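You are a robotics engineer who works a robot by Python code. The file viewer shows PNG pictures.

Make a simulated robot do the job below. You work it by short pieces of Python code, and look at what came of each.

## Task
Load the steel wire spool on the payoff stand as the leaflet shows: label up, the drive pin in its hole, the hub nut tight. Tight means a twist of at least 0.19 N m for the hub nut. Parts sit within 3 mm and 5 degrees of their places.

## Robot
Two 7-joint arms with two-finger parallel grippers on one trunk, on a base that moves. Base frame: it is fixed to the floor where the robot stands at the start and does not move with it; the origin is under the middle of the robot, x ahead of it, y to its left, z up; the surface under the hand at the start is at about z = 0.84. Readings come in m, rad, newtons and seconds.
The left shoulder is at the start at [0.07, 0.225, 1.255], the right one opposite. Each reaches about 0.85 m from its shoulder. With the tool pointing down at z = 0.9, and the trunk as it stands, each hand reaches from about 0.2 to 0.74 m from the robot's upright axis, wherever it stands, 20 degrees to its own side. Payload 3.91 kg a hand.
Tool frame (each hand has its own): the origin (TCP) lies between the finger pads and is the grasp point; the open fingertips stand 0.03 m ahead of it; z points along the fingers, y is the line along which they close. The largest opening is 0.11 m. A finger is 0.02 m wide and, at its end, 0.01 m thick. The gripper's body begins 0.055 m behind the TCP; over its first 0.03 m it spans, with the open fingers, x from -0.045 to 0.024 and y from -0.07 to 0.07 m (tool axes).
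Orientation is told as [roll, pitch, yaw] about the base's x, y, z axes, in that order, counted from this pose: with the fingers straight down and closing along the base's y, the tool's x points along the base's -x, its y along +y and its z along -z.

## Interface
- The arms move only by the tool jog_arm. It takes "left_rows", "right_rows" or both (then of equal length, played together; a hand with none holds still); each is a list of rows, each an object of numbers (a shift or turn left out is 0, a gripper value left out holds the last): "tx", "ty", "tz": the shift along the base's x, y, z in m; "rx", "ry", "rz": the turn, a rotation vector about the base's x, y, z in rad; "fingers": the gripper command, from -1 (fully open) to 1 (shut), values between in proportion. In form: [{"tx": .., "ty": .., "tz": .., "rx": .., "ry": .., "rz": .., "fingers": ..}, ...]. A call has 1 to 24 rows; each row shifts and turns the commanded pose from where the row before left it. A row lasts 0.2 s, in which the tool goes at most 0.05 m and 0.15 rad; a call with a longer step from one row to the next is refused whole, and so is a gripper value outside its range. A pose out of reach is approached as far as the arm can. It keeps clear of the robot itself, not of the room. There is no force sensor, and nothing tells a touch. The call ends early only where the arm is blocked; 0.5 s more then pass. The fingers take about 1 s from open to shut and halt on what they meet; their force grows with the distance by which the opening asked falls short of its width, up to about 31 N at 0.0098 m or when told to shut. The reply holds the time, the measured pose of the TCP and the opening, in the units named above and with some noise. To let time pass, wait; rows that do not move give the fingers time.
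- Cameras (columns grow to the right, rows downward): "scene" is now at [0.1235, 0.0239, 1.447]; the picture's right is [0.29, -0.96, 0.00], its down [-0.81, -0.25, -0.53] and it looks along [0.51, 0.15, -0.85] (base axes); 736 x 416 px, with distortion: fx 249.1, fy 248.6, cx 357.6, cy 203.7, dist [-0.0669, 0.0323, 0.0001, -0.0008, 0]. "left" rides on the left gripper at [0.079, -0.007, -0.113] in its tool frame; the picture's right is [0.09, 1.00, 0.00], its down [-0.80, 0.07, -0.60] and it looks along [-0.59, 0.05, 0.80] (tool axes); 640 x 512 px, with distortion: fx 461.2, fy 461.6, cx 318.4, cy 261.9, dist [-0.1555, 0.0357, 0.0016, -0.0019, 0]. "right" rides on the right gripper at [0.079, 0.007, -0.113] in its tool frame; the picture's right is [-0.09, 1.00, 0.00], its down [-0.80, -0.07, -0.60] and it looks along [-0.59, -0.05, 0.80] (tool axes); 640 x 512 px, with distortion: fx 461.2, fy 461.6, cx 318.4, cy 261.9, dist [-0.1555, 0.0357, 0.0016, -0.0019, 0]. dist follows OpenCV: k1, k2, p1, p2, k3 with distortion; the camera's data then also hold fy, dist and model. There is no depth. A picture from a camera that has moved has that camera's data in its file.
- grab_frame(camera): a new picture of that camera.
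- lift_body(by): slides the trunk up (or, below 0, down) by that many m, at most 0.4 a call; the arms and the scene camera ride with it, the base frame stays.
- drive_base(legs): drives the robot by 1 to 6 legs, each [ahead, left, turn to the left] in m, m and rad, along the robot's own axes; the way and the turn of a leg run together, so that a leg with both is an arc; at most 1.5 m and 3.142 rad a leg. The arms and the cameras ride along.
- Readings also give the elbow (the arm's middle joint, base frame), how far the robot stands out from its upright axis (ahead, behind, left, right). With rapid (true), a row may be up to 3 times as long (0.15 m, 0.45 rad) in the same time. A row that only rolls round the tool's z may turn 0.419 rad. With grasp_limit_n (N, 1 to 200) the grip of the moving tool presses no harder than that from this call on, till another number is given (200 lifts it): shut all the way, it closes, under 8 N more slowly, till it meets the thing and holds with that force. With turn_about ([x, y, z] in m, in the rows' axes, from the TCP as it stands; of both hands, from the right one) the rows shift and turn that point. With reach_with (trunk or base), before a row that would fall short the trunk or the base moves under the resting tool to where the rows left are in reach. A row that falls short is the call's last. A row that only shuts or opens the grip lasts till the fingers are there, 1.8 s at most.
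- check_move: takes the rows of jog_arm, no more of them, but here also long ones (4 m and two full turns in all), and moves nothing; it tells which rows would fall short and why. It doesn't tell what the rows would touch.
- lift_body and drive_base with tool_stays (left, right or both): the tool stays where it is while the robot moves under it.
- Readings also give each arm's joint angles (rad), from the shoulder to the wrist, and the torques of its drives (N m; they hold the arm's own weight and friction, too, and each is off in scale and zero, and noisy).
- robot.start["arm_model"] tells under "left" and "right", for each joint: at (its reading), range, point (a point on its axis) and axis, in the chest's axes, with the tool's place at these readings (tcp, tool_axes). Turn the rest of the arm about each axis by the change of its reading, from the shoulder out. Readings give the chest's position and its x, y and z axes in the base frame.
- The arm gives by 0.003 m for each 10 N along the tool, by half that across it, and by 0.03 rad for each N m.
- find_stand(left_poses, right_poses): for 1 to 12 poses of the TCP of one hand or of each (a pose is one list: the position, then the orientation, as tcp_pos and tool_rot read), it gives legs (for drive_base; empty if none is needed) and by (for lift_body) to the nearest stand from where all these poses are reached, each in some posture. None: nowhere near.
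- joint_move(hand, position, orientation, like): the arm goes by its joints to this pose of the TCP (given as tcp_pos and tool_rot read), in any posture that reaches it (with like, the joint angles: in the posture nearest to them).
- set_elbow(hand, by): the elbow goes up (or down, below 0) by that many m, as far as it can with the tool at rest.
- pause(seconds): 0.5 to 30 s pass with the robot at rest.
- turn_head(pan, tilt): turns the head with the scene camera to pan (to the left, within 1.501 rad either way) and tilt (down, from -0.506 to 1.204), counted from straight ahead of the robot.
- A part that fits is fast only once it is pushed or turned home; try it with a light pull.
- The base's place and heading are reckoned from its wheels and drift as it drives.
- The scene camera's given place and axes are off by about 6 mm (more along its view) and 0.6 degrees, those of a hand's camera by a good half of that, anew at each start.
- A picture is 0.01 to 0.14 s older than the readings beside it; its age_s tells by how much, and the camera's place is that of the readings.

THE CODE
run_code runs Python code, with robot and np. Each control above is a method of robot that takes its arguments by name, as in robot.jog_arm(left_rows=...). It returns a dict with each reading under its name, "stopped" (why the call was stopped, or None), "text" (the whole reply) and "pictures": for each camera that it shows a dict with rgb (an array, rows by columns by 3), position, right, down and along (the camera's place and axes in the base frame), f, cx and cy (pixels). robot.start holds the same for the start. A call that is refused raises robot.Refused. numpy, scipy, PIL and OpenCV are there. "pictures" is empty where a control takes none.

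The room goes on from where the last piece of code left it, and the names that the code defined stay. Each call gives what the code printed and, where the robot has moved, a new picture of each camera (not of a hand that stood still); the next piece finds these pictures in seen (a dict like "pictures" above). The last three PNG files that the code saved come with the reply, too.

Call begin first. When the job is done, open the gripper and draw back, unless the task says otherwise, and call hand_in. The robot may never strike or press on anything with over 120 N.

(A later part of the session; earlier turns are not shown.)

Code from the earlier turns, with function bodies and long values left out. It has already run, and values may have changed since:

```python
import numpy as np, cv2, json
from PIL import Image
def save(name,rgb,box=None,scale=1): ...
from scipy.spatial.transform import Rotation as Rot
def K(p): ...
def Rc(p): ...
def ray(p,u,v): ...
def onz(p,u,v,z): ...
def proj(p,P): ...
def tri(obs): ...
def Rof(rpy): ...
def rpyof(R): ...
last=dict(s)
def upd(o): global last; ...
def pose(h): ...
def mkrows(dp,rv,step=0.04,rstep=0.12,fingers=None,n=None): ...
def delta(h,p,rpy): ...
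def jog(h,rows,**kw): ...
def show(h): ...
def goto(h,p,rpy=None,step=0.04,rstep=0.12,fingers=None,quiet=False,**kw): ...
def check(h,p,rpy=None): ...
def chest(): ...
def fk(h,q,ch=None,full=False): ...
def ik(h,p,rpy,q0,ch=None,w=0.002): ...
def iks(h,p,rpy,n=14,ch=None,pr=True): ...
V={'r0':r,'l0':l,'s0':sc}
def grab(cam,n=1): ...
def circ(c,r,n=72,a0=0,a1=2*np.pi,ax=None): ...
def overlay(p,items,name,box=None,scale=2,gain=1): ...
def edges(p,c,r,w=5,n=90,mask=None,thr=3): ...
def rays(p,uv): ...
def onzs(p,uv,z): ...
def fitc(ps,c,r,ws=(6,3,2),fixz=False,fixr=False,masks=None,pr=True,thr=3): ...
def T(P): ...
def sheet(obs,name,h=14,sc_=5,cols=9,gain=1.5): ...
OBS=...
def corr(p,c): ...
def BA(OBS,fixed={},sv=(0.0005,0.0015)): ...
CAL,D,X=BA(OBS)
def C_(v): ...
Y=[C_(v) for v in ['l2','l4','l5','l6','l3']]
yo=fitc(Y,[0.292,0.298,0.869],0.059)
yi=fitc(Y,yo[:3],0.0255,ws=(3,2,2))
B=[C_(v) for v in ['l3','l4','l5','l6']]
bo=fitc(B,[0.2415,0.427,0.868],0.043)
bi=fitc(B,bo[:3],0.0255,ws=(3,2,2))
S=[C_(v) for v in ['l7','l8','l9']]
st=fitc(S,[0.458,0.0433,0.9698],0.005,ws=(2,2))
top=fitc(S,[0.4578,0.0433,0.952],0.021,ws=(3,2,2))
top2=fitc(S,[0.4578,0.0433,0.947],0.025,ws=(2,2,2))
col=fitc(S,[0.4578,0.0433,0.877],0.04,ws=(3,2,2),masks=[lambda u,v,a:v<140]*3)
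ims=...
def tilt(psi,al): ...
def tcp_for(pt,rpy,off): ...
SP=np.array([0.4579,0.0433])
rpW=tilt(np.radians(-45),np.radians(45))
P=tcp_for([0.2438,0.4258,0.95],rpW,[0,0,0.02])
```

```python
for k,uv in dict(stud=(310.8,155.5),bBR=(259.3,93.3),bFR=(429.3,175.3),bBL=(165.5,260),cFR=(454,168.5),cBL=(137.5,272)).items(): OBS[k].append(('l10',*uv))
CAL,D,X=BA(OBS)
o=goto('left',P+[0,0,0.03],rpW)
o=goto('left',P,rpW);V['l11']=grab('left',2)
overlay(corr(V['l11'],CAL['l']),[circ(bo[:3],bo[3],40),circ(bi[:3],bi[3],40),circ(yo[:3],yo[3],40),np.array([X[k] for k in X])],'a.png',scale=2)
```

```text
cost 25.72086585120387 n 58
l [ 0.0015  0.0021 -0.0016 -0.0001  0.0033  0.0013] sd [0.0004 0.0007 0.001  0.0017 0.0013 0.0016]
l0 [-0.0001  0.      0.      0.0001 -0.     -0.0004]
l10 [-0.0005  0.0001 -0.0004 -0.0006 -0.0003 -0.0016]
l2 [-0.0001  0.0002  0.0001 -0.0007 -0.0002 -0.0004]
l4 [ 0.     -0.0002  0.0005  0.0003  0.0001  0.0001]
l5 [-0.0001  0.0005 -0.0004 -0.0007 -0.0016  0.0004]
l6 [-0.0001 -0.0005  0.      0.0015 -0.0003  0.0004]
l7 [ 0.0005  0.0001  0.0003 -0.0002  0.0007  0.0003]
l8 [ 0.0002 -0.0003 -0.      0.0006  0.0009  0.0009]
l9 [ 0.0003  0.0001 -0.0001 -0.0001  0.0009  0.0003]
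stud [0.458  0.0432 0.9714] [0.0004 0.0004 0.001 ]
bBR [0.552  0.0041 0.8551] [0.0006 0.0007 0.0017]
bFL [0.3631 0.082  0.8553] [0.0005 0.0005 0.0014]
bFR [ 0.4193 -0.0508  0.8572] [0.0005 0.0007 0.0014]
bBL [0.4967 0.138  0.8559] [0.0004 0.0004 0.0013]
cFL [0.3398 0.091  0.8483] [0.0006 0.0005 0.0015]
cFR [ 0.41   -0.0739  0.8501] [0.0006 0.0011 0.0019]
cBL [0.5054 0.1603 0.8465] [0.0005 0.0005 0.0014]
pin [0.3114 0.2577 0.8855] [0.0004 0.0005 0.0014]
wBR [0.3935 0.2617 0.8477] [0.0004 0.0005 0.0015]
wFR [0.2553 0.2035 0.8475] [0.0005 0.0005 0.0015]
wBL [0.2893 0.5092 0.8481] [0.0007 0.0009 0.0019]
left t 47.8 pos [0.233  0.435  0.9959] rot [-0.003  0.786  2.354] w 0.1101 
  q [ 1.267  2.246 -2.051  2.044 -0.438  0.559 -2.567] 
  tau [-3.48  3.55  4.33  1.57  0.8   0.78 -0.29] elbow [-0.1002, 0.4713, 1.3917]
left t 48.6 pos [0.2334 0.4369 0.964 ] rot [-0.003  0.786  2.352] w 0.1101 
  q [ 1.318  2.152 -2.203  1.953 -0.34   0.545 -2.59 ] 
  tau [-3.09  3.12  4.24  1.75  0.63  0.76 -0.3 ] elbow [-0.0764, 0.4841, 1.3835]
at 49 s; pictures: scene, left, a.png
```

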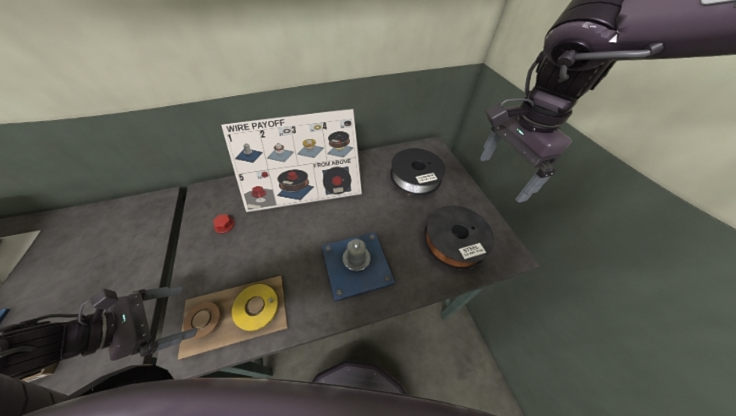

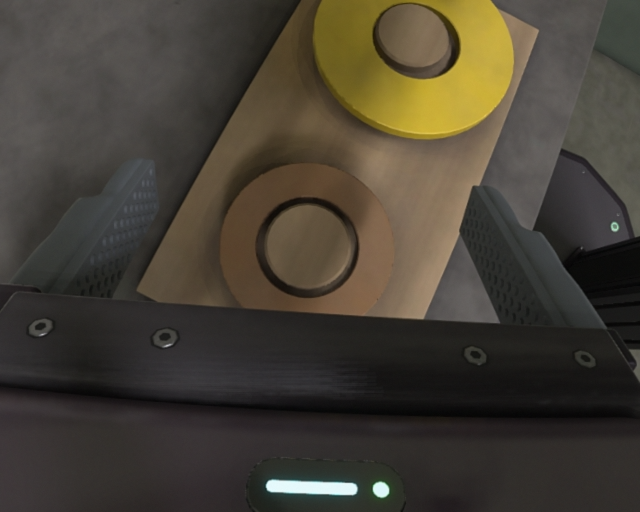

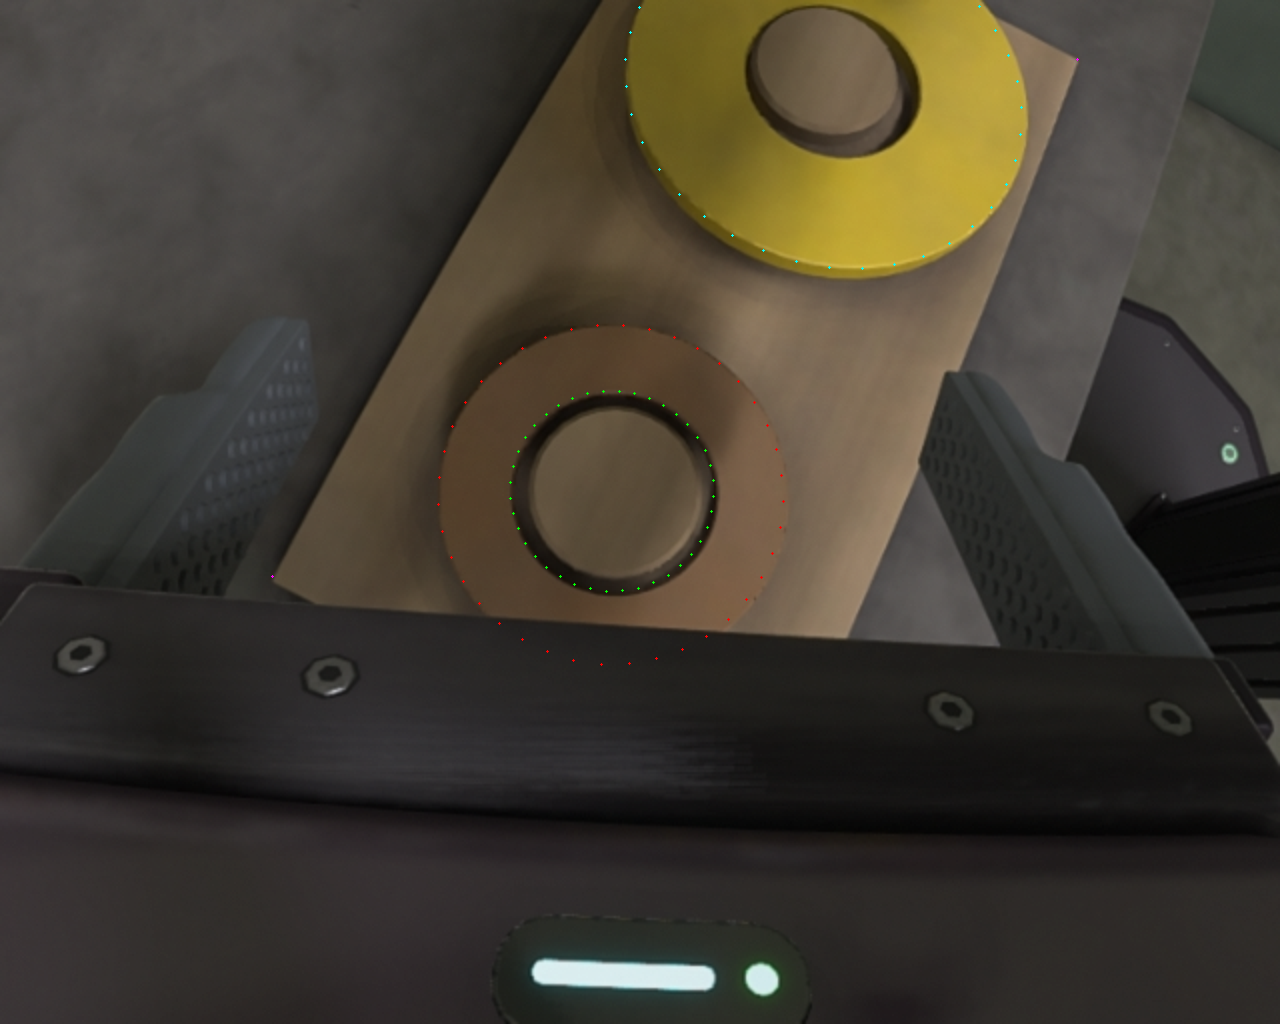

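```python
for k,uv in dict(wBL=(137,290.5),wFR=(539,29.3)).items(): OBS[k].append(('l11',*uv))
print('target',P)
for i in range(2):
    o=jog('left',[{'tx':0.}]);print('zero',pose('left'),last['chest position'],last['t'])
for i in range(3):
    o=goto('left',P,rpW,quiet=True);print('corr',pose('left')[0]-P,pose('left')[1]-rpW,last['t'])
o=upd(robot.pause(seconds=1));print('pause',pose('left')[0]-P,pose('left')[1]-rpW)
print(o['text'])
```

```text
target [0.2338 0.4358 0.9641]
zero (array([0.2338, 0.4371, 0.9639]), array([-0.003,  0.786,  2.354])) [0.0039, 0.0016, 1.3556] 49.3
zero (array([0.2339, 0.4371, 0.9639]), array([-0.003,  0.786,  2.354])) [0.0038, 0.0015, 1.3556] 49.5
corr [0.     0.0006 0.0004] [-0.003   0.0006 -0.0042] 50.0
corr [-0.0007 -0.0006 -0.0016] [-0.003   0.0006 -0.0022] 50.4
corr [0.0007 0.0004 0.0007] [ 0.008  -0.0044  0.0118] 51.1
pause [0.0008 0.0003 0.0008] [ 0.008  -0.0034  0.0098]
t: 52.1
left_tcp_pos: [0.2346, 0.4361, 0.9649]
left_tool_rot: [0.008, 0.782, 2.366]
left_width: 0.1101
left_joint angles: [1.316, 2.15, -2.194, 1.96, -0.346, 0.536, -2.576]
left_joint torques: [-2.32, 2.81, 4.01, 1.62, 0.71, 0.88, -0.29]
left_elbow: [-0.0788, 0.4849, 1.3812]
right_tcp_pos: [0.5209, -0.2521, 1.2196]
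right_tool_rot: [-0.001, -0.003, -1.171]
right_width: 0.1099
right_joint angles: [2.421, 0.574, -2.44, 1.641, -1.206, 0.658, -2.665]
right_joint torques: [13.91, -3.19, 8.72, -5.0, 0.15, -0.03, 0.02]
right_elbow: [0.2533, -0.378, 1.5366]
trunk travel left (down, up): [-0.85, 0.09]
robot x, y, heading: [0.0025, 0.003, -0.001]
stands out: [0.59, 0.265, 0.591, 0.456]
chest position: [0.0039, 0.0016, 1.3556]
chest axes: [[1.0, 0.0, -0.0024], [0.0, 1.0, -0.0011], [0.0024, 0.0011, 1.0]]
head pan, tilt: [0.099, 0.899]
at 52 s; pictures: scene
```

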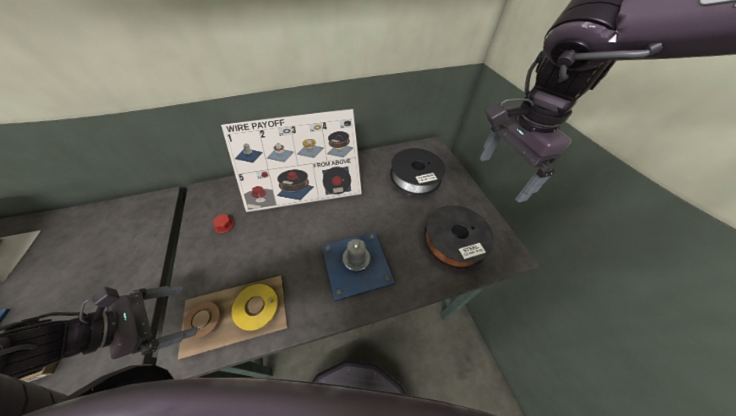

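```python
CAL,D,X=BA(OBS)
B=[C_(v) for v in ['l3','l4','l5','l6','l11']]
bi=fitc(B,bi[:3]+[0,0,0.002],0.0262,ws=(3,2,2));bo=fitc(B,bi[:3],0.045,ws=(3,2,2))
Y=[C_(v) for v in ['l2','l4','l5','l6','l3','l11']]
yi=fitc(Y,yi[:3]+[0,0,0.002],0.0261,ws=(3,2,2));yo=fitc(Y,yi[:3],0.06,ws=(2,2))
S=[C_(v) for v in ['l7','l8','l9','l10']]
st=fitc(S,st[:3]+[0,0,0.002],0.005,ws=(2,2));top=fitc(S,top[:3]+[0,0,.002],0.0213,ws=(2,2));col=fitc(S,col[:3]+[0,0,.002],0.04,ws=(2,2),masks=[lambda u,v,a:v<140]*3+[lambda u,v,a:v>190])
def toolcam(h,p=None):
    # camera expressed in the tool frame
    p=p or grab(h); P_,r_=pose(h);R=Rof(r_);q=corr(p,CAL[h[0]])
    q['position']=R.T@(q['position']-P_)
    for k in ['right','down','along']: q[k]=R.T@q[k]
    return q
tc=toolcam('left');print(tc['position'])
def onplane(p,u,v,ax,val):
    d=ray(p,u,v);o=np.array(p['position']);return o+d*(val-o[ax])/d[ax]
for uv in [(305,320),(318,410),(228,595),(160,560)]: print('L',onplane(tc,uv[0]/2,uv[1]/2,1,-0.055))
for uv in [(947,372),(920,462),(1000,645),(1085,625)]: print('R',onplane(tc,uv[0]/2,uv[1]/2,1,0.055))
save('a.png',tc['rgb'],(0,140,200,340),4);save('b.png',tc['rgb'],(440,160,640,360),4)
```

```text
cost 27.097702965907388 n 62
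l [ 0.0015  0.0019 -0.0014 -0.0003  0.0033  0.0011] sd [0.0004 0.0006 0.001  0.0016 0.0013 0.0015]
l0 [-0.     -0.     -0.0002  0.0005  0.0004 -0.0009]
l10 [-0.0005  0.0003 -0.0003 -0.0008 -0.0003 -0.0016]
l11 [-0.0002 -0.0002  0.0002  0.0002 -0.0007  0.0003]
l2 [-0.0002  0.0002  0.0001 -0.0007 -0.0002 -0.0006]
l4 [-0.     -0.0001  0.0005  0.0001  0.      0.0002]
l5 [-0.0001  0.0005 -0.0004 -0.0008 -0.0015  0.0005]
l6 [-0.     -0.0005  0.      0.0014 -0.0002  0.0004]
l7 [ 0.0005  0.0001  0.0002 -0.0003  0.0008  0.0003]
l8 [ 0.0002 -0.0002 -0.      0.0006  0.0009  0.0009]
l9 [ 0.0003  0.0001 -0.0001 -0.0001  0.0009  0.0003]
stud [0.458  0.0431 0.9712] [0.0004 0.0004 0.0009]
bBR [0.552  0.0041 0.8548] [0.0006 0.0007 0.0016]
bFL [0.3631 0.0819 0.8551] [0.0005 0.0005 0.0012]
bFR [ 0.4193 -0.0508  0.857 ] [0.0005 0.0006 0.0013]
bBL [0.4967 0.1381 0.8556] [0.0004 0.0004 0.0011]
cFL [0.3398 0.091  0.8481] [0.0005 0.0005 0.0012]
cFR [ 0.41   -0.0739  0.8498] [0.0006 0.001  0.0017]
cBL [0.5054 0.1604 0.8462] [0.0005 0.0005 0.0012]
pin [0.3112 0.2577 0.885 ] [0.0004 0.0004 0.0011]
wBR [0.3934 0.2617 0.8472] [0.0003 0.0005 0.0012]
wFR [0.2553 0.2035 0.8474] [0.0004 0.0005 0.001 ]
wBL [0.2888 0.5098 0.8463] [0.0005 0.0007 0.0012]
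fit [0.2433 0.426  0.869  0.0263] n [90, 77, 90, 69, 90] med res mm 0.24
fit [0.2434 0.4259 0.8689 0.0446] n [85, 76, 78, 37, 67] med res mm 0.26
fit [0.2931 0.2982 0.8719 0.0262] n [90, 90, 90, 90, 90, 85] med res mm 0.22
fit [0.2931 0.2982 0.8719 0.0598] n [80, 86, 90, 85, 68, 57] med res mm 0.20
fit [0.4579 0.0432 0.9712 0.005 ] n [90, 75, 87, 47] med res mm 0.14
fit [0.458  0.043  0.9556 0.0214] n [80, 69, 62, 71] med res mm 0.20
fit [0.4579 0.0431 0.8874 0.04  ] n [46, 50, 57, 50] med res mm 0.16
[ 0.0777 -0.0072 -0.1153]
L [ 0.0131 -0.055   0.0219]
L [-0.0045 -0.055   0.0233]
L [-0.007 -0.055 -0.023]
L [ 0.0103 -0.055  -0.0369]
R [0.0095 0.055  0.0295]
R [-0.0095  0.055   0.0294]
R [-0.0101  0.055  -0.0196]
R [ 0.0081  0.055  -0.0351]
at 52 s; pictures: a.png, b.png
```

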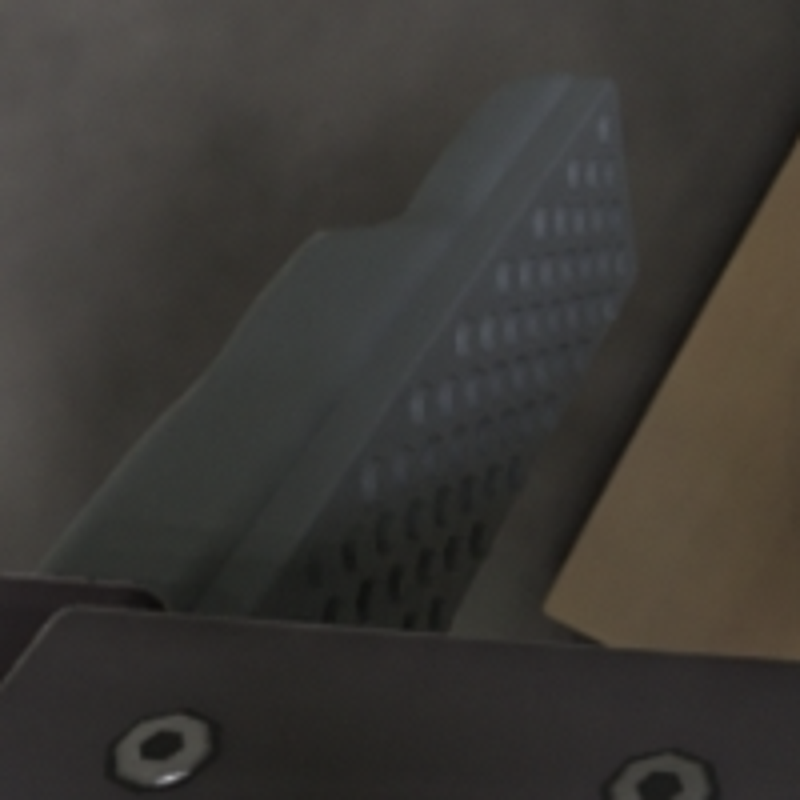

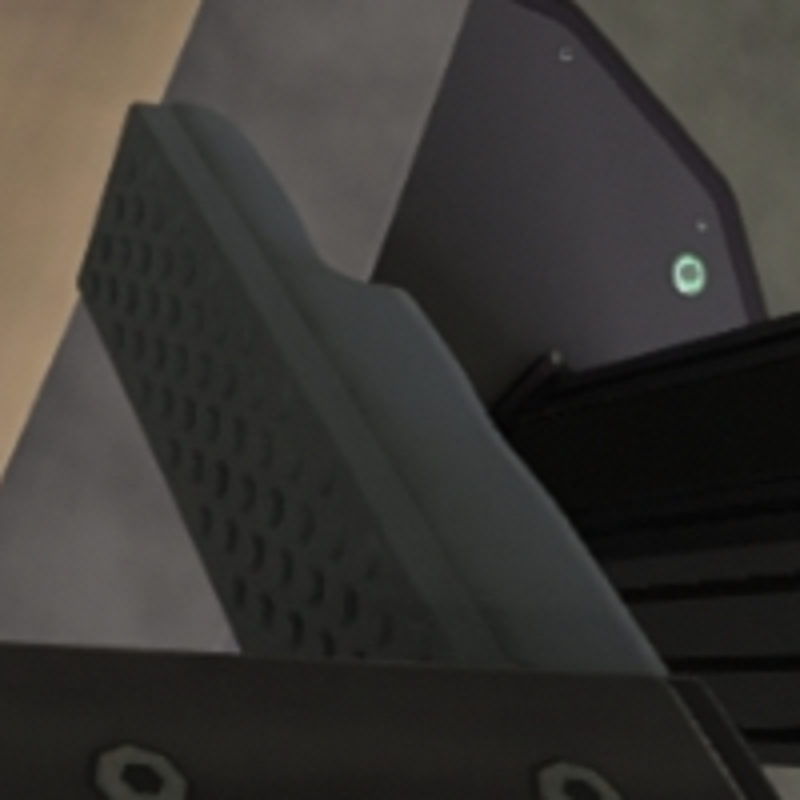

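```python
CMD={}
def sync(h,p=None,rpy=None):
    P_,r_=pose(h);CMD[h]=(P_ if p is None else np.array(p,float),Rof(r_ if rpy is None else rpy))
def cdelta(h,p,rpy):
    p0,R_=CMD[h]
    p1=p0 if p is None else np.array(p,float);R1=R_ if rpy is None else Rof(rpy)
    return p1-p0,Rot.from_matrix(R1@R_.T).as_rotvec(),(p1,R1)
def err(h):
    P_,r_=pose(h);return P_-CMD[h][0],Rot.from_matrix(Rof(r_)@CMD[h][1].T).as_rotvec()
def go(h,p,rpy=None,step=0.04,rstep=0.12,fingers=None,n=None,quiet=False,**kw):
    dp,rv,new=cdelta(h,p,rpy)
    o=jog(h,mkrows(dp,rv,step,rstep,fingers,n),**kw);CMD[h]=new
    e=err(h)
    if not quiet or o['stopped']: print(h,'t',o['t'],'pos',pose(h)[0],'err mm',np.round(e[0]*1000,1),'mrad',np.round(e[1]*1000),'w',o[h+'_width'],'q',np.round(o[h+'_joint angles'],2),'tau',np.array(o[h+'_joint torques']))
    if o['stopped']: sync(h);raise RuntimeError('stopped: '+str(o['stopped'])+'\n'+o['text'][:400])
    return o
def grip(h,f,**kw):
    o=jog(h,[{'fingers':float(f)}],**kw);print(h,'width',o[h+'_width'],'pos',pose(h)[0]);return o
def fw(w): return float(np.clip(1-2*w/0.11,-1,1))
sync('left',P,np.array(rpW)+[0.005,-0.002,0.007]);sync('right')
PW=tcp_for([0.2433,0.426,0.8678],rpW,[0,0,0.018])
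go('left',PW+[0,0,0.03],rpW)
go('left',PW,rpW,step=0.01)
V['l12']=grab('left',2)
tc=toolcam('left',V['l12']);
f=fitc([corr(V['l12'],CAL['l'])],bi[:3],bi[3],ws=(4,2,2),fixr=True)
P_,r_=pose('left');print('washer in tool',Rof(r_).T@(f[:3]-P_))
```

```text
left t 52.9 pos [0.2348 0.4363 0.9103] err mm [ 0.5  1.3 -0.2] mrad [1. 1. 3.] w 0.1101 q [ 1.33  1.96 -2.42  1.82 -0.07  0.53 -2.52] tau [-1.39  2.93  3.32  1.56  0.75  0.75 -0.33]
left t 54.1 pos [0.2355 0.4336 0.8829] err mm [ 1.2 -1.4  2.4] mrad [3. 4. 1.] w 0.1101 q [ 1.32  1.79 -2.58  1.73  0.18  0.52 -2.41] tau [-0.68  3.29  2.21  1.34  0.83  0.65 -0.31]
fit [0.244  0.4252 0.8689 0.0263] n [85] med res mm 0.09
washer in tool [-0.0014 -0.      0.0183]
at 54 s; pictures: scene, left
```

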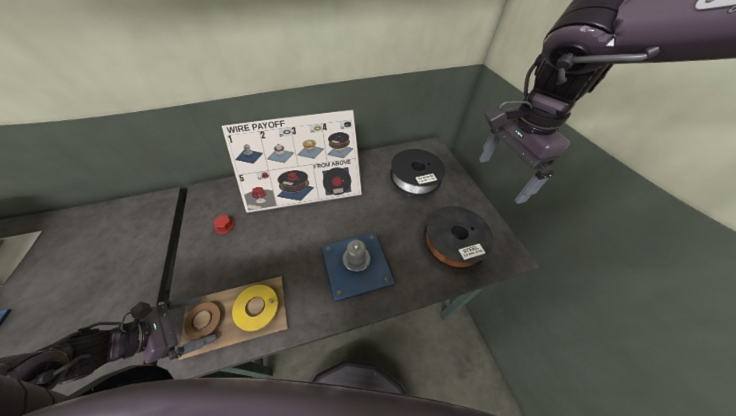

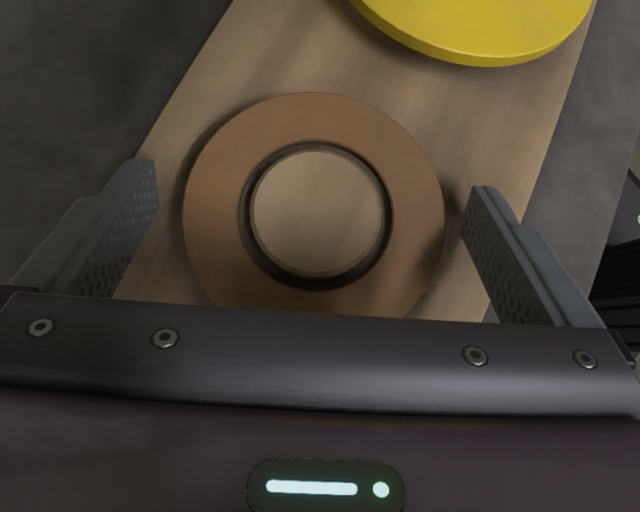

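```python
go('left',PW+[0,0,-0.001])
grip('left',1,grasp_limit_n=16)
p=grab('left');save('a.png',p['rgb'])
go('left',PW+[0,0,0.02],step=0.005)
go('left',PW+[0,0,0.06],step=0.02)
```

```text
left t 54.7 pos [0.235  0.4337 0.8815] err mm [ 0.7 -1.3  2. ] mrad [3. 4. 1.] w 0.1101 q [ 1.31  1.78 -2.58  1.73  0.2   0.52 -2.4 ] tau [ 0.07  3.44  1.98  1.01  0.87  0.78 -0.33]
left width 0.0892 pos [0.2348 0.4339 0.8811]
left t 57.8 pos [0.2341 0.4337 0.9032] err mm [-0.2 -1.3  2.7] mrad [-1. -1.  2.] w 0.0892 q [ 1.09  1.82 -2.35  1.78  0.19  0.53 -2.39] tau [-0.55  5.55  2.15  1.27  0.91  0.94 -0.34]
left t 58.6 pos [0.234  0.4347 0.9415] err mm [-0.3 -0.3  1. ] mrad [-1. -1.  2.] w 0.0892 q [ 1.    1.94 -2.17  1.89  0.06  0.54 -2.42] tau [-0.29  5.79  2.55  0.93  1.03  0.86 -0.26]
at 59 s; pictures: scene, left, a.png
```

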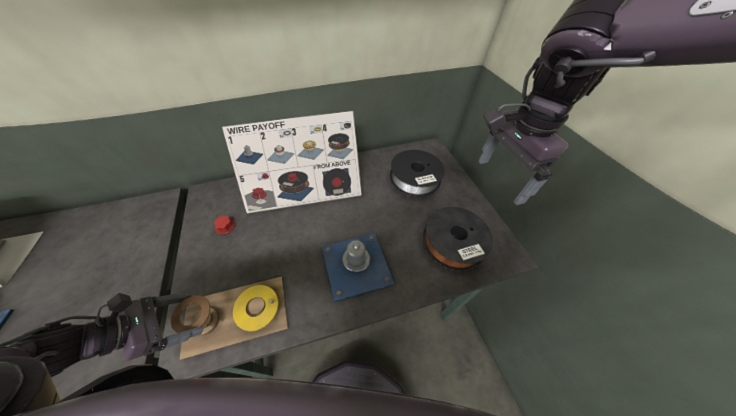

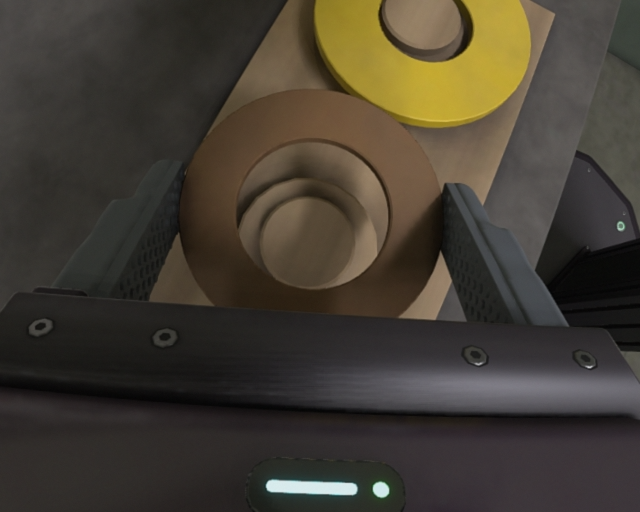

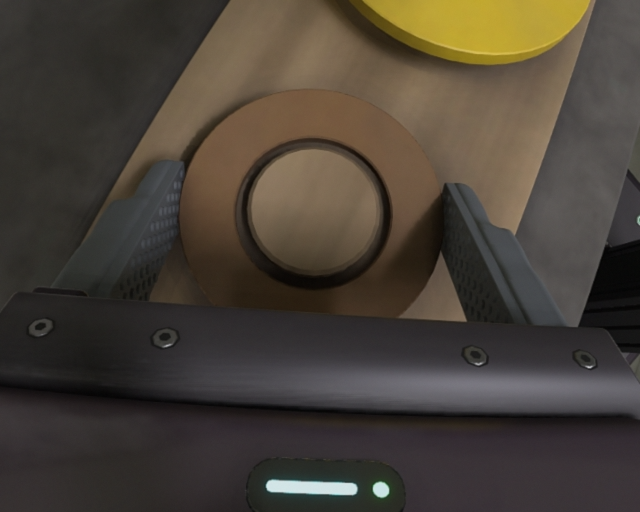

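```python
offW=np.array([-0.0003,-0.0005,0.0172])
go('left',PW+[0,0,0.14])
PA=tcp_for([0.4579,0.0431,0.99],rpW,offW)
go('left',PA+[0,0,0.02],step=0.03)
go('left',PA,step=0.01)
def washer_vs_spindle(name='a.png'):
    p=corr(grab('left',2),CAL['l']);P_,r_=pose('left');c=P_+Rof(r_)@offW
    a=fitc([p],c,0.0263,ws=(5,2,2),fixr=True);b=fitc([p],a[:3],0.0448,ws=(3,2,2),fixr=True,masks=[lambda u,v,a:v<300])
    s1=fitc([p],st[:3],st[3],ws=(4,2),fixr=True,fixz=True);s2=fitc([p],top[:3],top[3],ws=(4,2),fixr=True,fixz=True)
    overlay(p,[circ(a[:3],a[3],40),circ(b[:3],b[3],40),circ(s1[:3],s1[3],20),circ(s2[:3],s2[3],40)],name,box=(160,70,470,330),scale=3)
    print('washer in tool',Rof(r_).T@(a[:3]-P_),'diff mm',(a[:2]-s1[:2])*1000,(a[:2]-s2[:2])*1000)
    return a,s1,s2
washer_vs_spindle()
```

```text
left t 59.7 pos [0.2348 0.4348 1.0228] err mm [ 0.5 -0.2  2.3] mrad [-2. -1.  2.] w 0.0892 q [ 0.92  2.21 -1.88  2.09 -0.16  0.6  -2.42] tau [-2.3   6.4   3.38  0.06  1.03  0.95 -0.33]
left t 63.8 pos [0.447  0.0535 1.0198] err mm [-2.1  2.3 -2.6] mrad [-0. -0. -0.] w 0.0892 q [ 1.17  0.98 -1.7   2.16 -0.4  -0.55 -1.67] tau [11.29  1.43  5.59  4.5   1.5   0.08 -0.32]
left t 65.2 pos [0.4485 0.0508 1.0007] err mm [-0.6 -0.4 -1.7] mrad [-0. -0. -0.] w 0.0892 q [ 1.13  0.96 -1.72  2.12 -0.34 -0.54 -1.73] tau [12.39  1.67  5.82  4.46  1.4   0.26 -0.29]
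fit [0.4591 0.0428 0.9878 0.0263] n [76] med res mm 0.08
fit [0.4589 0.0432 0.9892 0.0448] n [64] med res mm 0.10
fit [0.4585 0.0433 0.9712 0.005 ] n [63] med res mm 0.12
fit [0.4585 0.0435 0.9556 0.0214] n [78] med res mm 0.08
washer in tool [ 0.0001 -0.0019  0.0184] diff mm [ 0.6146 -0.4161] [ 0.634  -0.6472]
at 65 s; pictures: scene, left, a.png
```

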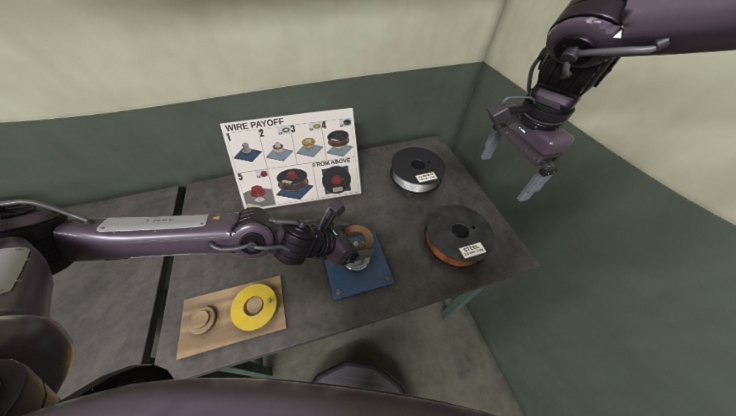

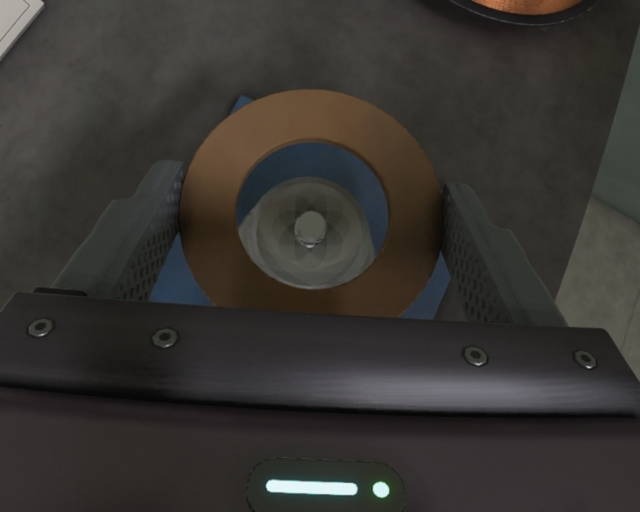

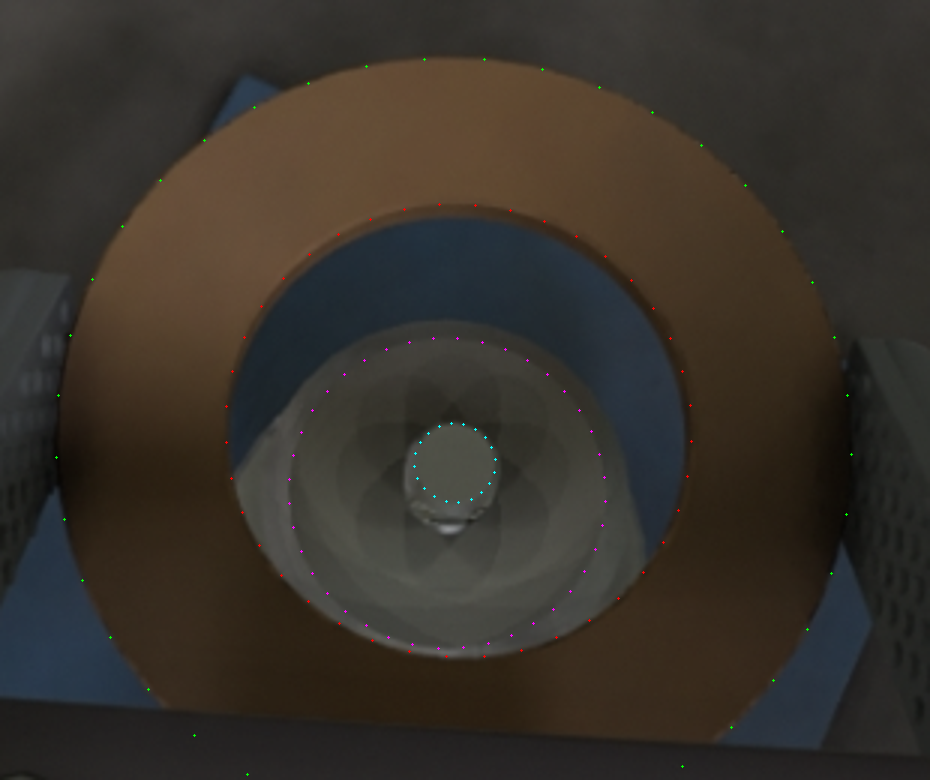

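```python
PA=PA+[-0.0005,0.0004,0]
go('left',PA+[0,0,-0.029],step=0.006)
offW=np.array([0.0003,-0.0018,0.018])
washer_vs_spindle()
```

```text
left t 66.5 pos [0.448  0.0514 0.9741] err mm [-0.6 -0.2  0.7] mrad [-0. -0. -0.] w 0.0892 q [ 1.08  0.93 -1.75  2.06 -0.25 -0.53 -1.8 ] tau [11.72  1.75  5.67  5.15  1.4   0.35 -0.29]
fit [0.4596 0.0419 0.9598 0.0263] n [82] med res mm 0.12
fit [0.459  0.0423 0.962  0.0448] n [65] med res mm 0.09
fit [0.4583 0.0429 0.9712 0.005 ] n [51] med res mm 0.16
fit [0.4593 0.0431 0.9556 0.0214] n [89] med res mm 0.10
washer in tool [ 0.0005 -0.0015  0.0206] diff mm [ 1.3382 -1.0368] [ 0.2589 -1.2228]
at 67 s; pictures: scene, left, a.png
```

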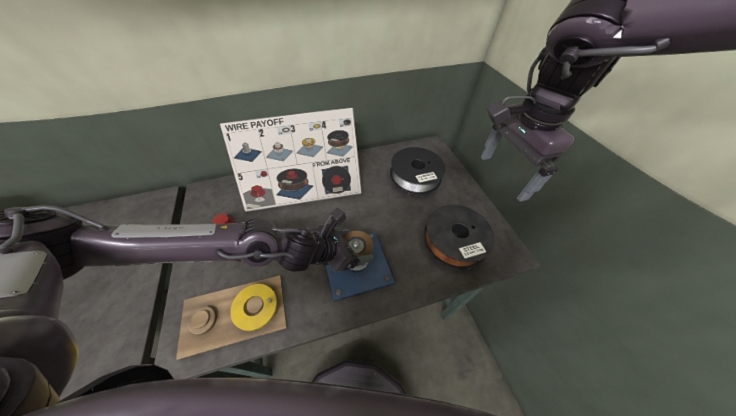

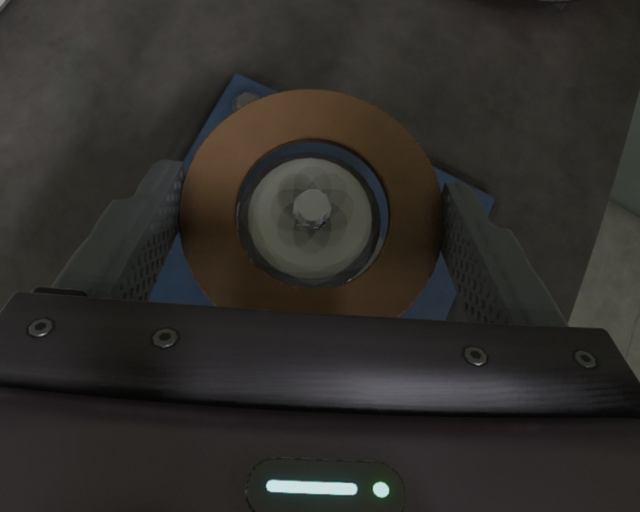

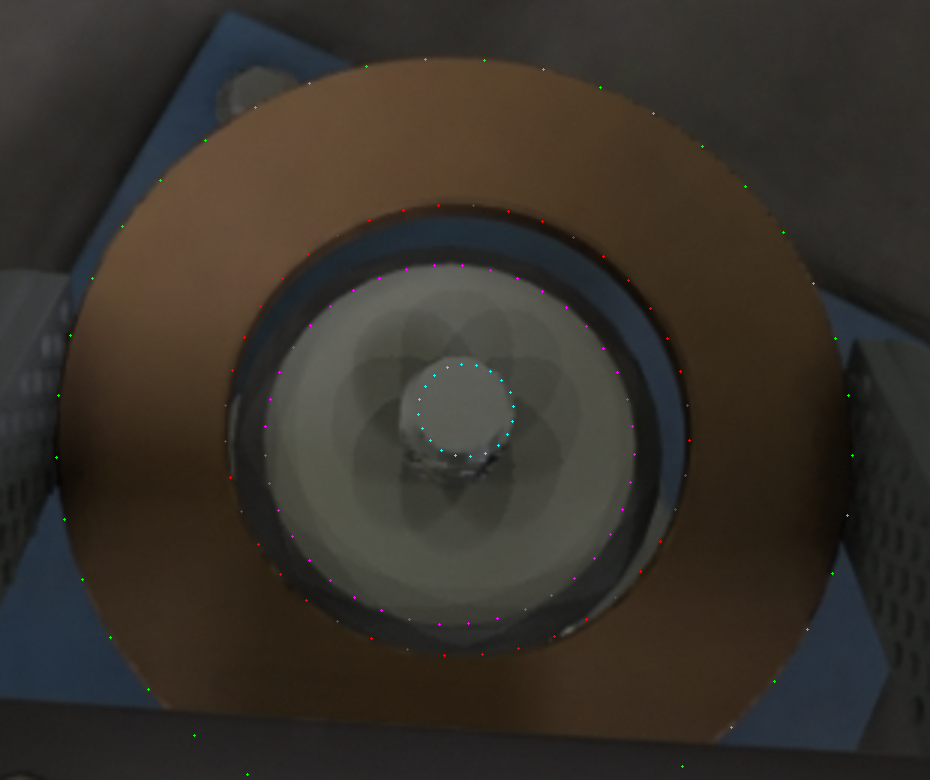

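```python
PA=PA+[0.0,0.0009,0]
go('left',PA+[0,0,-0.045],step=0.003)
p=grab('left');save('a.png',p['rgb'],(160,70,470,330),2)
go('left',PA+[0,0,-0.07],step=0.005)
```

```text
left t 68.3 pos [0.4505 0.0521 0.9581] err mm [ 1.9 -0.4  0.7] mrad [-1.  1. -1.] w 0.0892 q [ 1.05  0.92 -1.76  2.02 -0.2  -0.52 -1.84] tau [11.61  1.21  5.54  4.66  1.56  0.31 -0.32]
left t 69.8 pos [0.4478 0.0527 0.9329] err mm [-0.8  0.2  0.5] mrad [-0. -0.  1.] w 0.0892 q [ 1.    0.89 -1.79  1.96 -0.13 -0.5  -1.9 ] tau [11.79  1.52  5.27  5.64  1.39  0.36 -0.31]
at 70 s; pictures: scene, left, a.png
```

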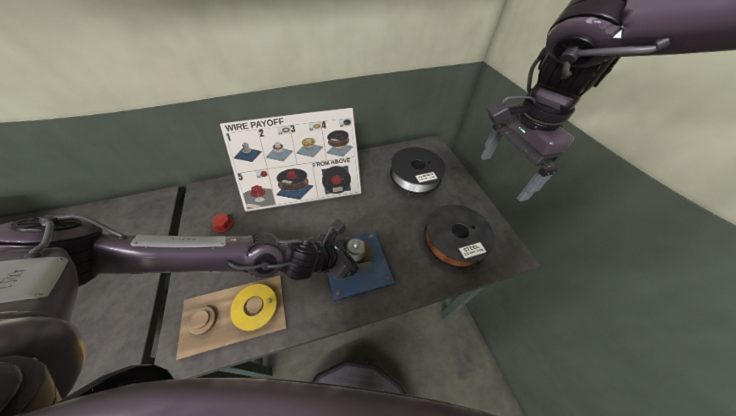

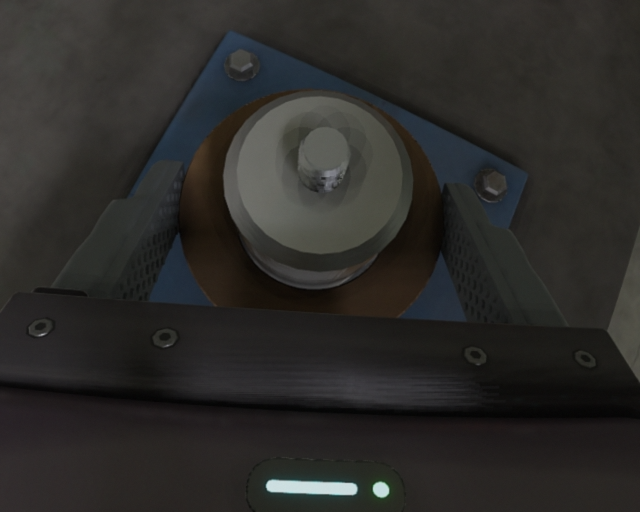

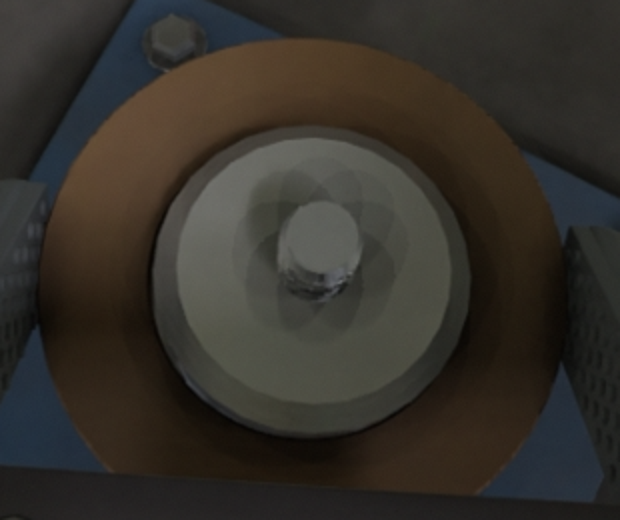

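```python
go('left',PA+[0,0,-0.099],step=0.004)
p=grab('left');save('a.png',p['rgb'])
grip('left',-1)
zt=Rof(rpW)[:,2]
go('left',PA+[0,0,-0.099]-zt*0.06,step=0.015)
go('left',CMD['left'][0]+[0,0,0.06]-zt*0.02)
```

```text
left t 71.7 pos [0.448  0.0521 0.9071] err mm [-0.6 -0.4  3.7] mrad [-6. -2. -0.] w 0.0892 q [ 0.96  0.86 -1.81  1.88 -0.06 -0.47 -1.94] tau [ 8.96  1.35  3.24  3.79  0.46  0.25 -0.4 ]
left width 0.1101 pos [0.4484 0.0525 0.9049]
left t 74.0 pos [0.4193 0.082  0.9464] err mm [ 0.7 -0.5  0.6] mrad [4. 2. 2.] w 0.1101 q [ 0.99  1.04 -1.81  2.09 -0.1  -0.5  -1.95] tau [10.37  1.96  4.77  5.28  1.24  0.54 -0.27]
left t 75.3 pos [0.4085 0.093  1.0205] err mm [-0.1  0.5  0.6] mrad [ 2. -1.  2.] w 0.1101 q [ 1.14  1.18 -1.75  2.3  -0.32 -0.52 -1.78] tau [ 8.83  2.16  4.71  4.6   1.4   0.31 -0.32]
at 75 s; pictures: scene, left, a.png
```

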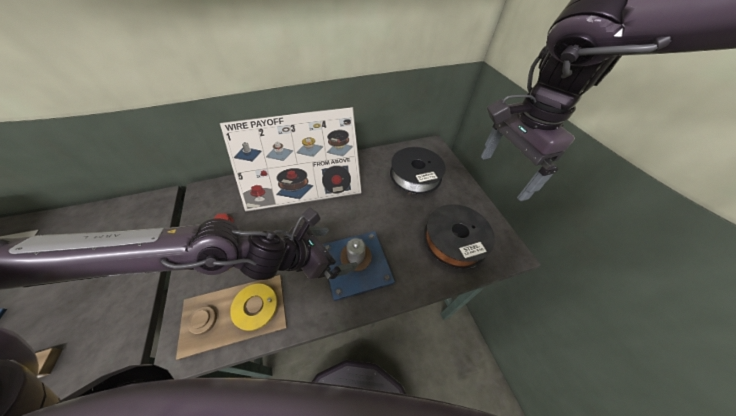

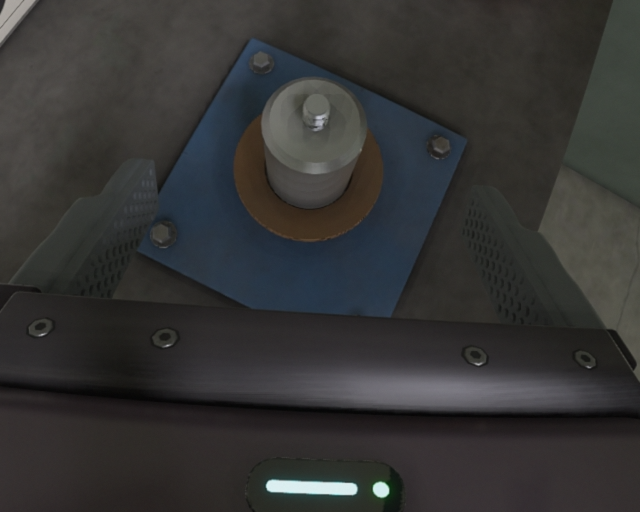

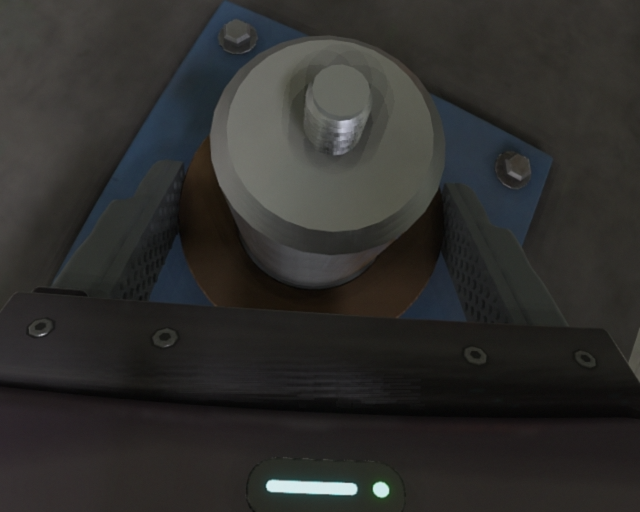

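```python
V['l13']=grab('left',2)
wf=fitc([corr(V['l13'],CAL['l'])],[0.458,0.043,0.892],0.0448,ws=(4,2,2),fixr=True)
# table edge from several views
E=[('l3',138,20),('l3',150,160),('l4',200,281),('l4',540,301),('l7',130,268),('l7',470,289),('l8',75,10),('l8',96,180),('l9',575,5),('l9',528,155),('l10',605,5),('l10',535,225),('l11',605,5),('l11',537,220)]
for z in [0.835,0.84]:
    pts=np.array([onz(C_(v),u,w,z) for v,u,w in E]);print(np.array([T(p) for p in pts])[:,:2].T)
print('spindle',T(st[:3]),'yellow',T(yi[:3]),'pin',T(X['pin']))
print({k:T(v) for k,v in X.items()})
rp=tilt(np.radians(-68),np.radians(85))
check('left',[0.37,-0.02,0.98],rp)
```

```text
fit [0.4577 0.0445 0.8956 0.0448] n [68] med res mm 0.15
[[ 0.2629  0.2644  0.262   0.2698  0.2666  0.2769  0.2754  0.2735  0.2722  0.2684  0.278   0.2703  0.2684  0.2624]
 [ 0.3294  0.2304  0.3022 -0.0074  0.0279 -0.3012 -0.0731 -0.206  -0.2173 -0.1007 -0.4722 -0.217   0.028   0.2184]]
[[ 0.2646  0.2661  0.2662  0.2739  0.2707  0.2808  0.2778  0.276   0.2749  0.2712  0.28    0.2724  0.2703  0.2645]
 [ 0.3302  0.2329  0.301  -0.0035  0.0257 -0.2986 -0.0724 -0.2034 -0.2173 -0.1025 -0.466  -0.2146  0.034   0.2209]]
spindle [ 0.4419 -0.1276  0.9712] yellow [0.382  0.17   0.8719] pin [0.384  0.1257 0.885 ]
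{'stud': array([ 0.4419, -0.1277,  0.9712]), 'bBR': array([ 0.5151, -0.1985,  0.8548]), 'bFL': array([ 0.3678, -0.0568,  0.8551]), 'bFR': array([ 0.3715, -0.201 ,  0.857 ]), 'bBL': array([ 0.5128, -0.0536,  0.8556]), 'cFL': array([ 0.3495, -0.0399,  0.8481]), 'cFR': array([ 0.3544, -0.219 ,  0.8498]), 'cBL': array([ 0.529 , -0.036 ,  0.8462]), 'pin': array([0.384 , 0.1257, 0.885 ]), 'wBR': array([0.4619, 0.0993, 0.8472]), 'wFR': array([0.3121, 0.0958, 0.8474]), 'wBL': array([0.4555, 0.3685, 0.8463])}
every row is in reach
at 75 s; pictures: scene
```

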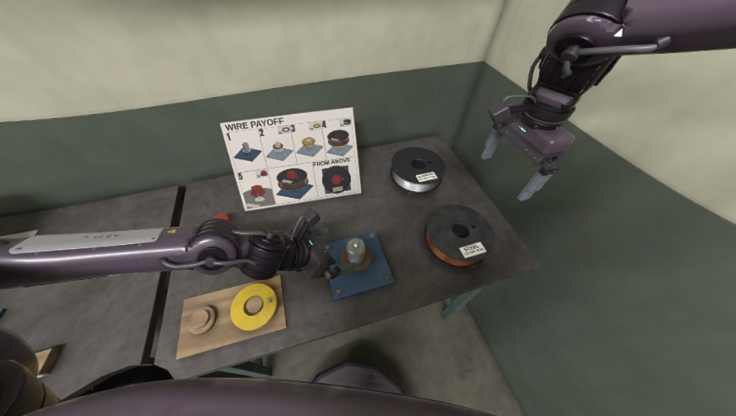

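```python
TH=np.radians(22.8)
def B_(Xt,Yt,z): return np.array([Xt*np.cos(TH)-Yt*np.sin(TH),Xt*np.sin(TH)+Yt*np.cos(TH),z])
go('left',[0.37,0.03,1.04],rp)
go('left',B_(0.32,-0.19,0.96),rp)
V['l14']=grab('left',3);save('a.png',V['l14']['rgb'],(0,0,640,330),2)
```

```text
left t 77.0 pos [0.3707 0.0312 1.0407] err mm [0.7 1.2 0.7] mrad [-3.  3.  4.] w 0.1101 q [ 0.87  1.11 -1.89  2.09  0.43  0.28 -2.34] tau [ 7.71  2.84  4.    6.66  1.55  1.08 -0.27]
left t 78.7 pos [ 0.3706 -0.0549  0.959 ] err mm [ 2.  -3.8 -1. ] mrad [-3.  5.  4.] w 0.1101 q [ 0.71  0.73 -1.86  1.76  0.51  0.22 -2.38] tau [ 9.73  1.34  3.55  7.29  1.4   1.14 -0.3 ]
at 79 s; pictures: scene, left, a.png
```

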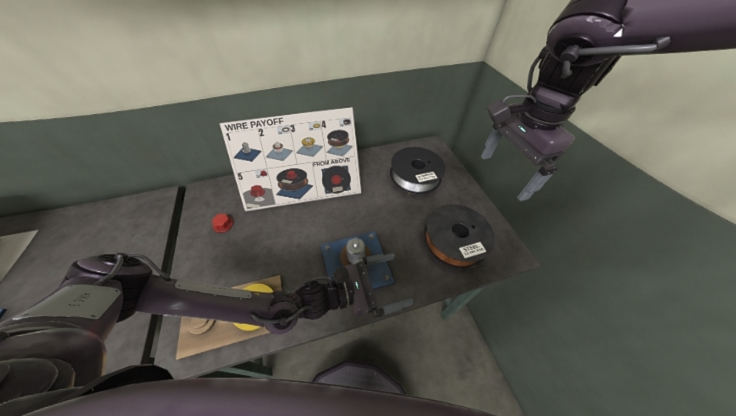

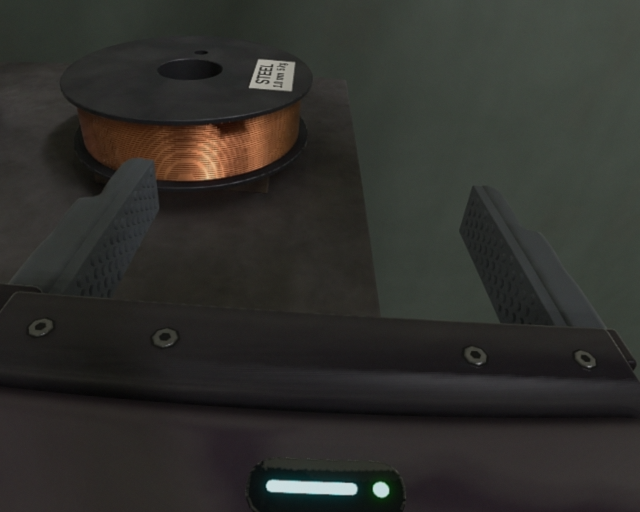

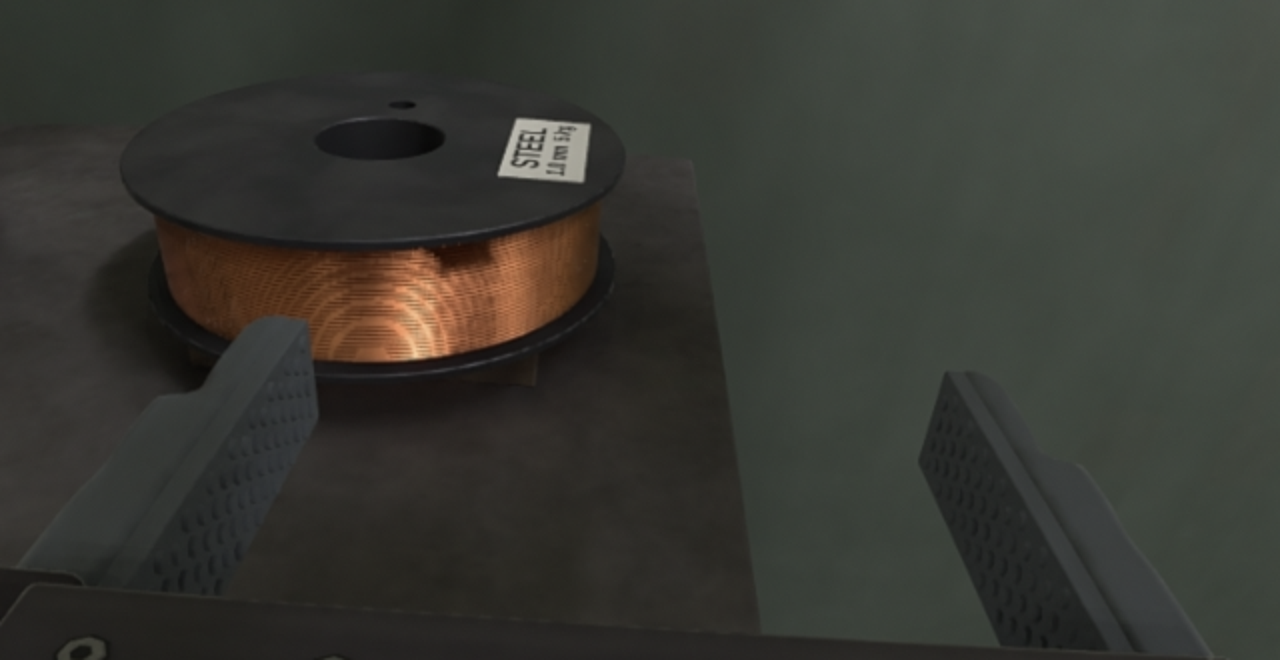

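```python
p=corr(V['l14'],CAL['l'])
CAL['r']=np.zeros(6)
print(tri([(p,190,69.5),(V['r1'],372,107.5),(V['r2'],360,72.5),(V['r0'],38,216)]))
print(tri([(p,201,52.3),(V['r1'],374,167.5),(V['r2'],362.3,122),(V['r0'],11,234)]))
c=tri([(p,190,69.5),(V['r1'],372,107.5),(V['r2'],360,72.5)])[0]
R_=[V['r1'],V['r2'],p]
si=fitc(R_,c,0.026,ws=(4,3,2));so=fitc(R_,si[:3],0.1,ws=(5,3,2))
for z in [0.84]: print('batten',T(onz(p,268,192.5,z)),T(onz(p,232,190,z)),T(onz(p,96,181,z)),'corner',T(onz(p,346,80,z)), 'spool',T(si[:3]))
print('table corner',tri([(p,346,80),(V['r1'],239,297),(V['r2'],248,246)]))
overlay(p,[circ(si[:3],si[3],40),circ(so[:3],so[3],90),circ(so[:3]-[0,0,0.052],so[3],90),circ(so[:3]-[0,0,0.052],0.091,90)],'a.png',box=(40,20,360,220),scale=4,gain=2.2)
```

```text
(array([ 0.5648, -0.2616,  0.9153]), [array([-1.6, -0.9]), array([1.1, 1.6]), array([ 1.1, -0.7]), array([-1.1, -2.8])])
(array([ 0.5829, -0.3041,  0.9156]), [array([-1.4, -0.7]), array([0.8, 1.4]), array([ 1.1, -0.6]), array([-1.1, -2.6])])
fit [ 0.5639 -0.2623  0.9152  0.0261] n [85, 82, 90] med res mm 0.41
fit [ 0.564  -0.2623  0.9151  0.1002] n [59, 60, 69] med res mm 0.32
batten [ 0.347 -0.399  0.84 ] [ 0.376  -0.3989  0.84  ] [ 0.4879 -0.3999  0.84  ] corner [ 0.2684 -0.6804  0.84  ] spool [ 0.4182 -0.4603  0.9152]
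table corner (array([ 0.5152, -0.5326,  0.8361]), [array([-1. ,  0.1]), array([-1.3,  0.1]), array([0.2, 0.1])])
at 79 s; pictures: a.png
```

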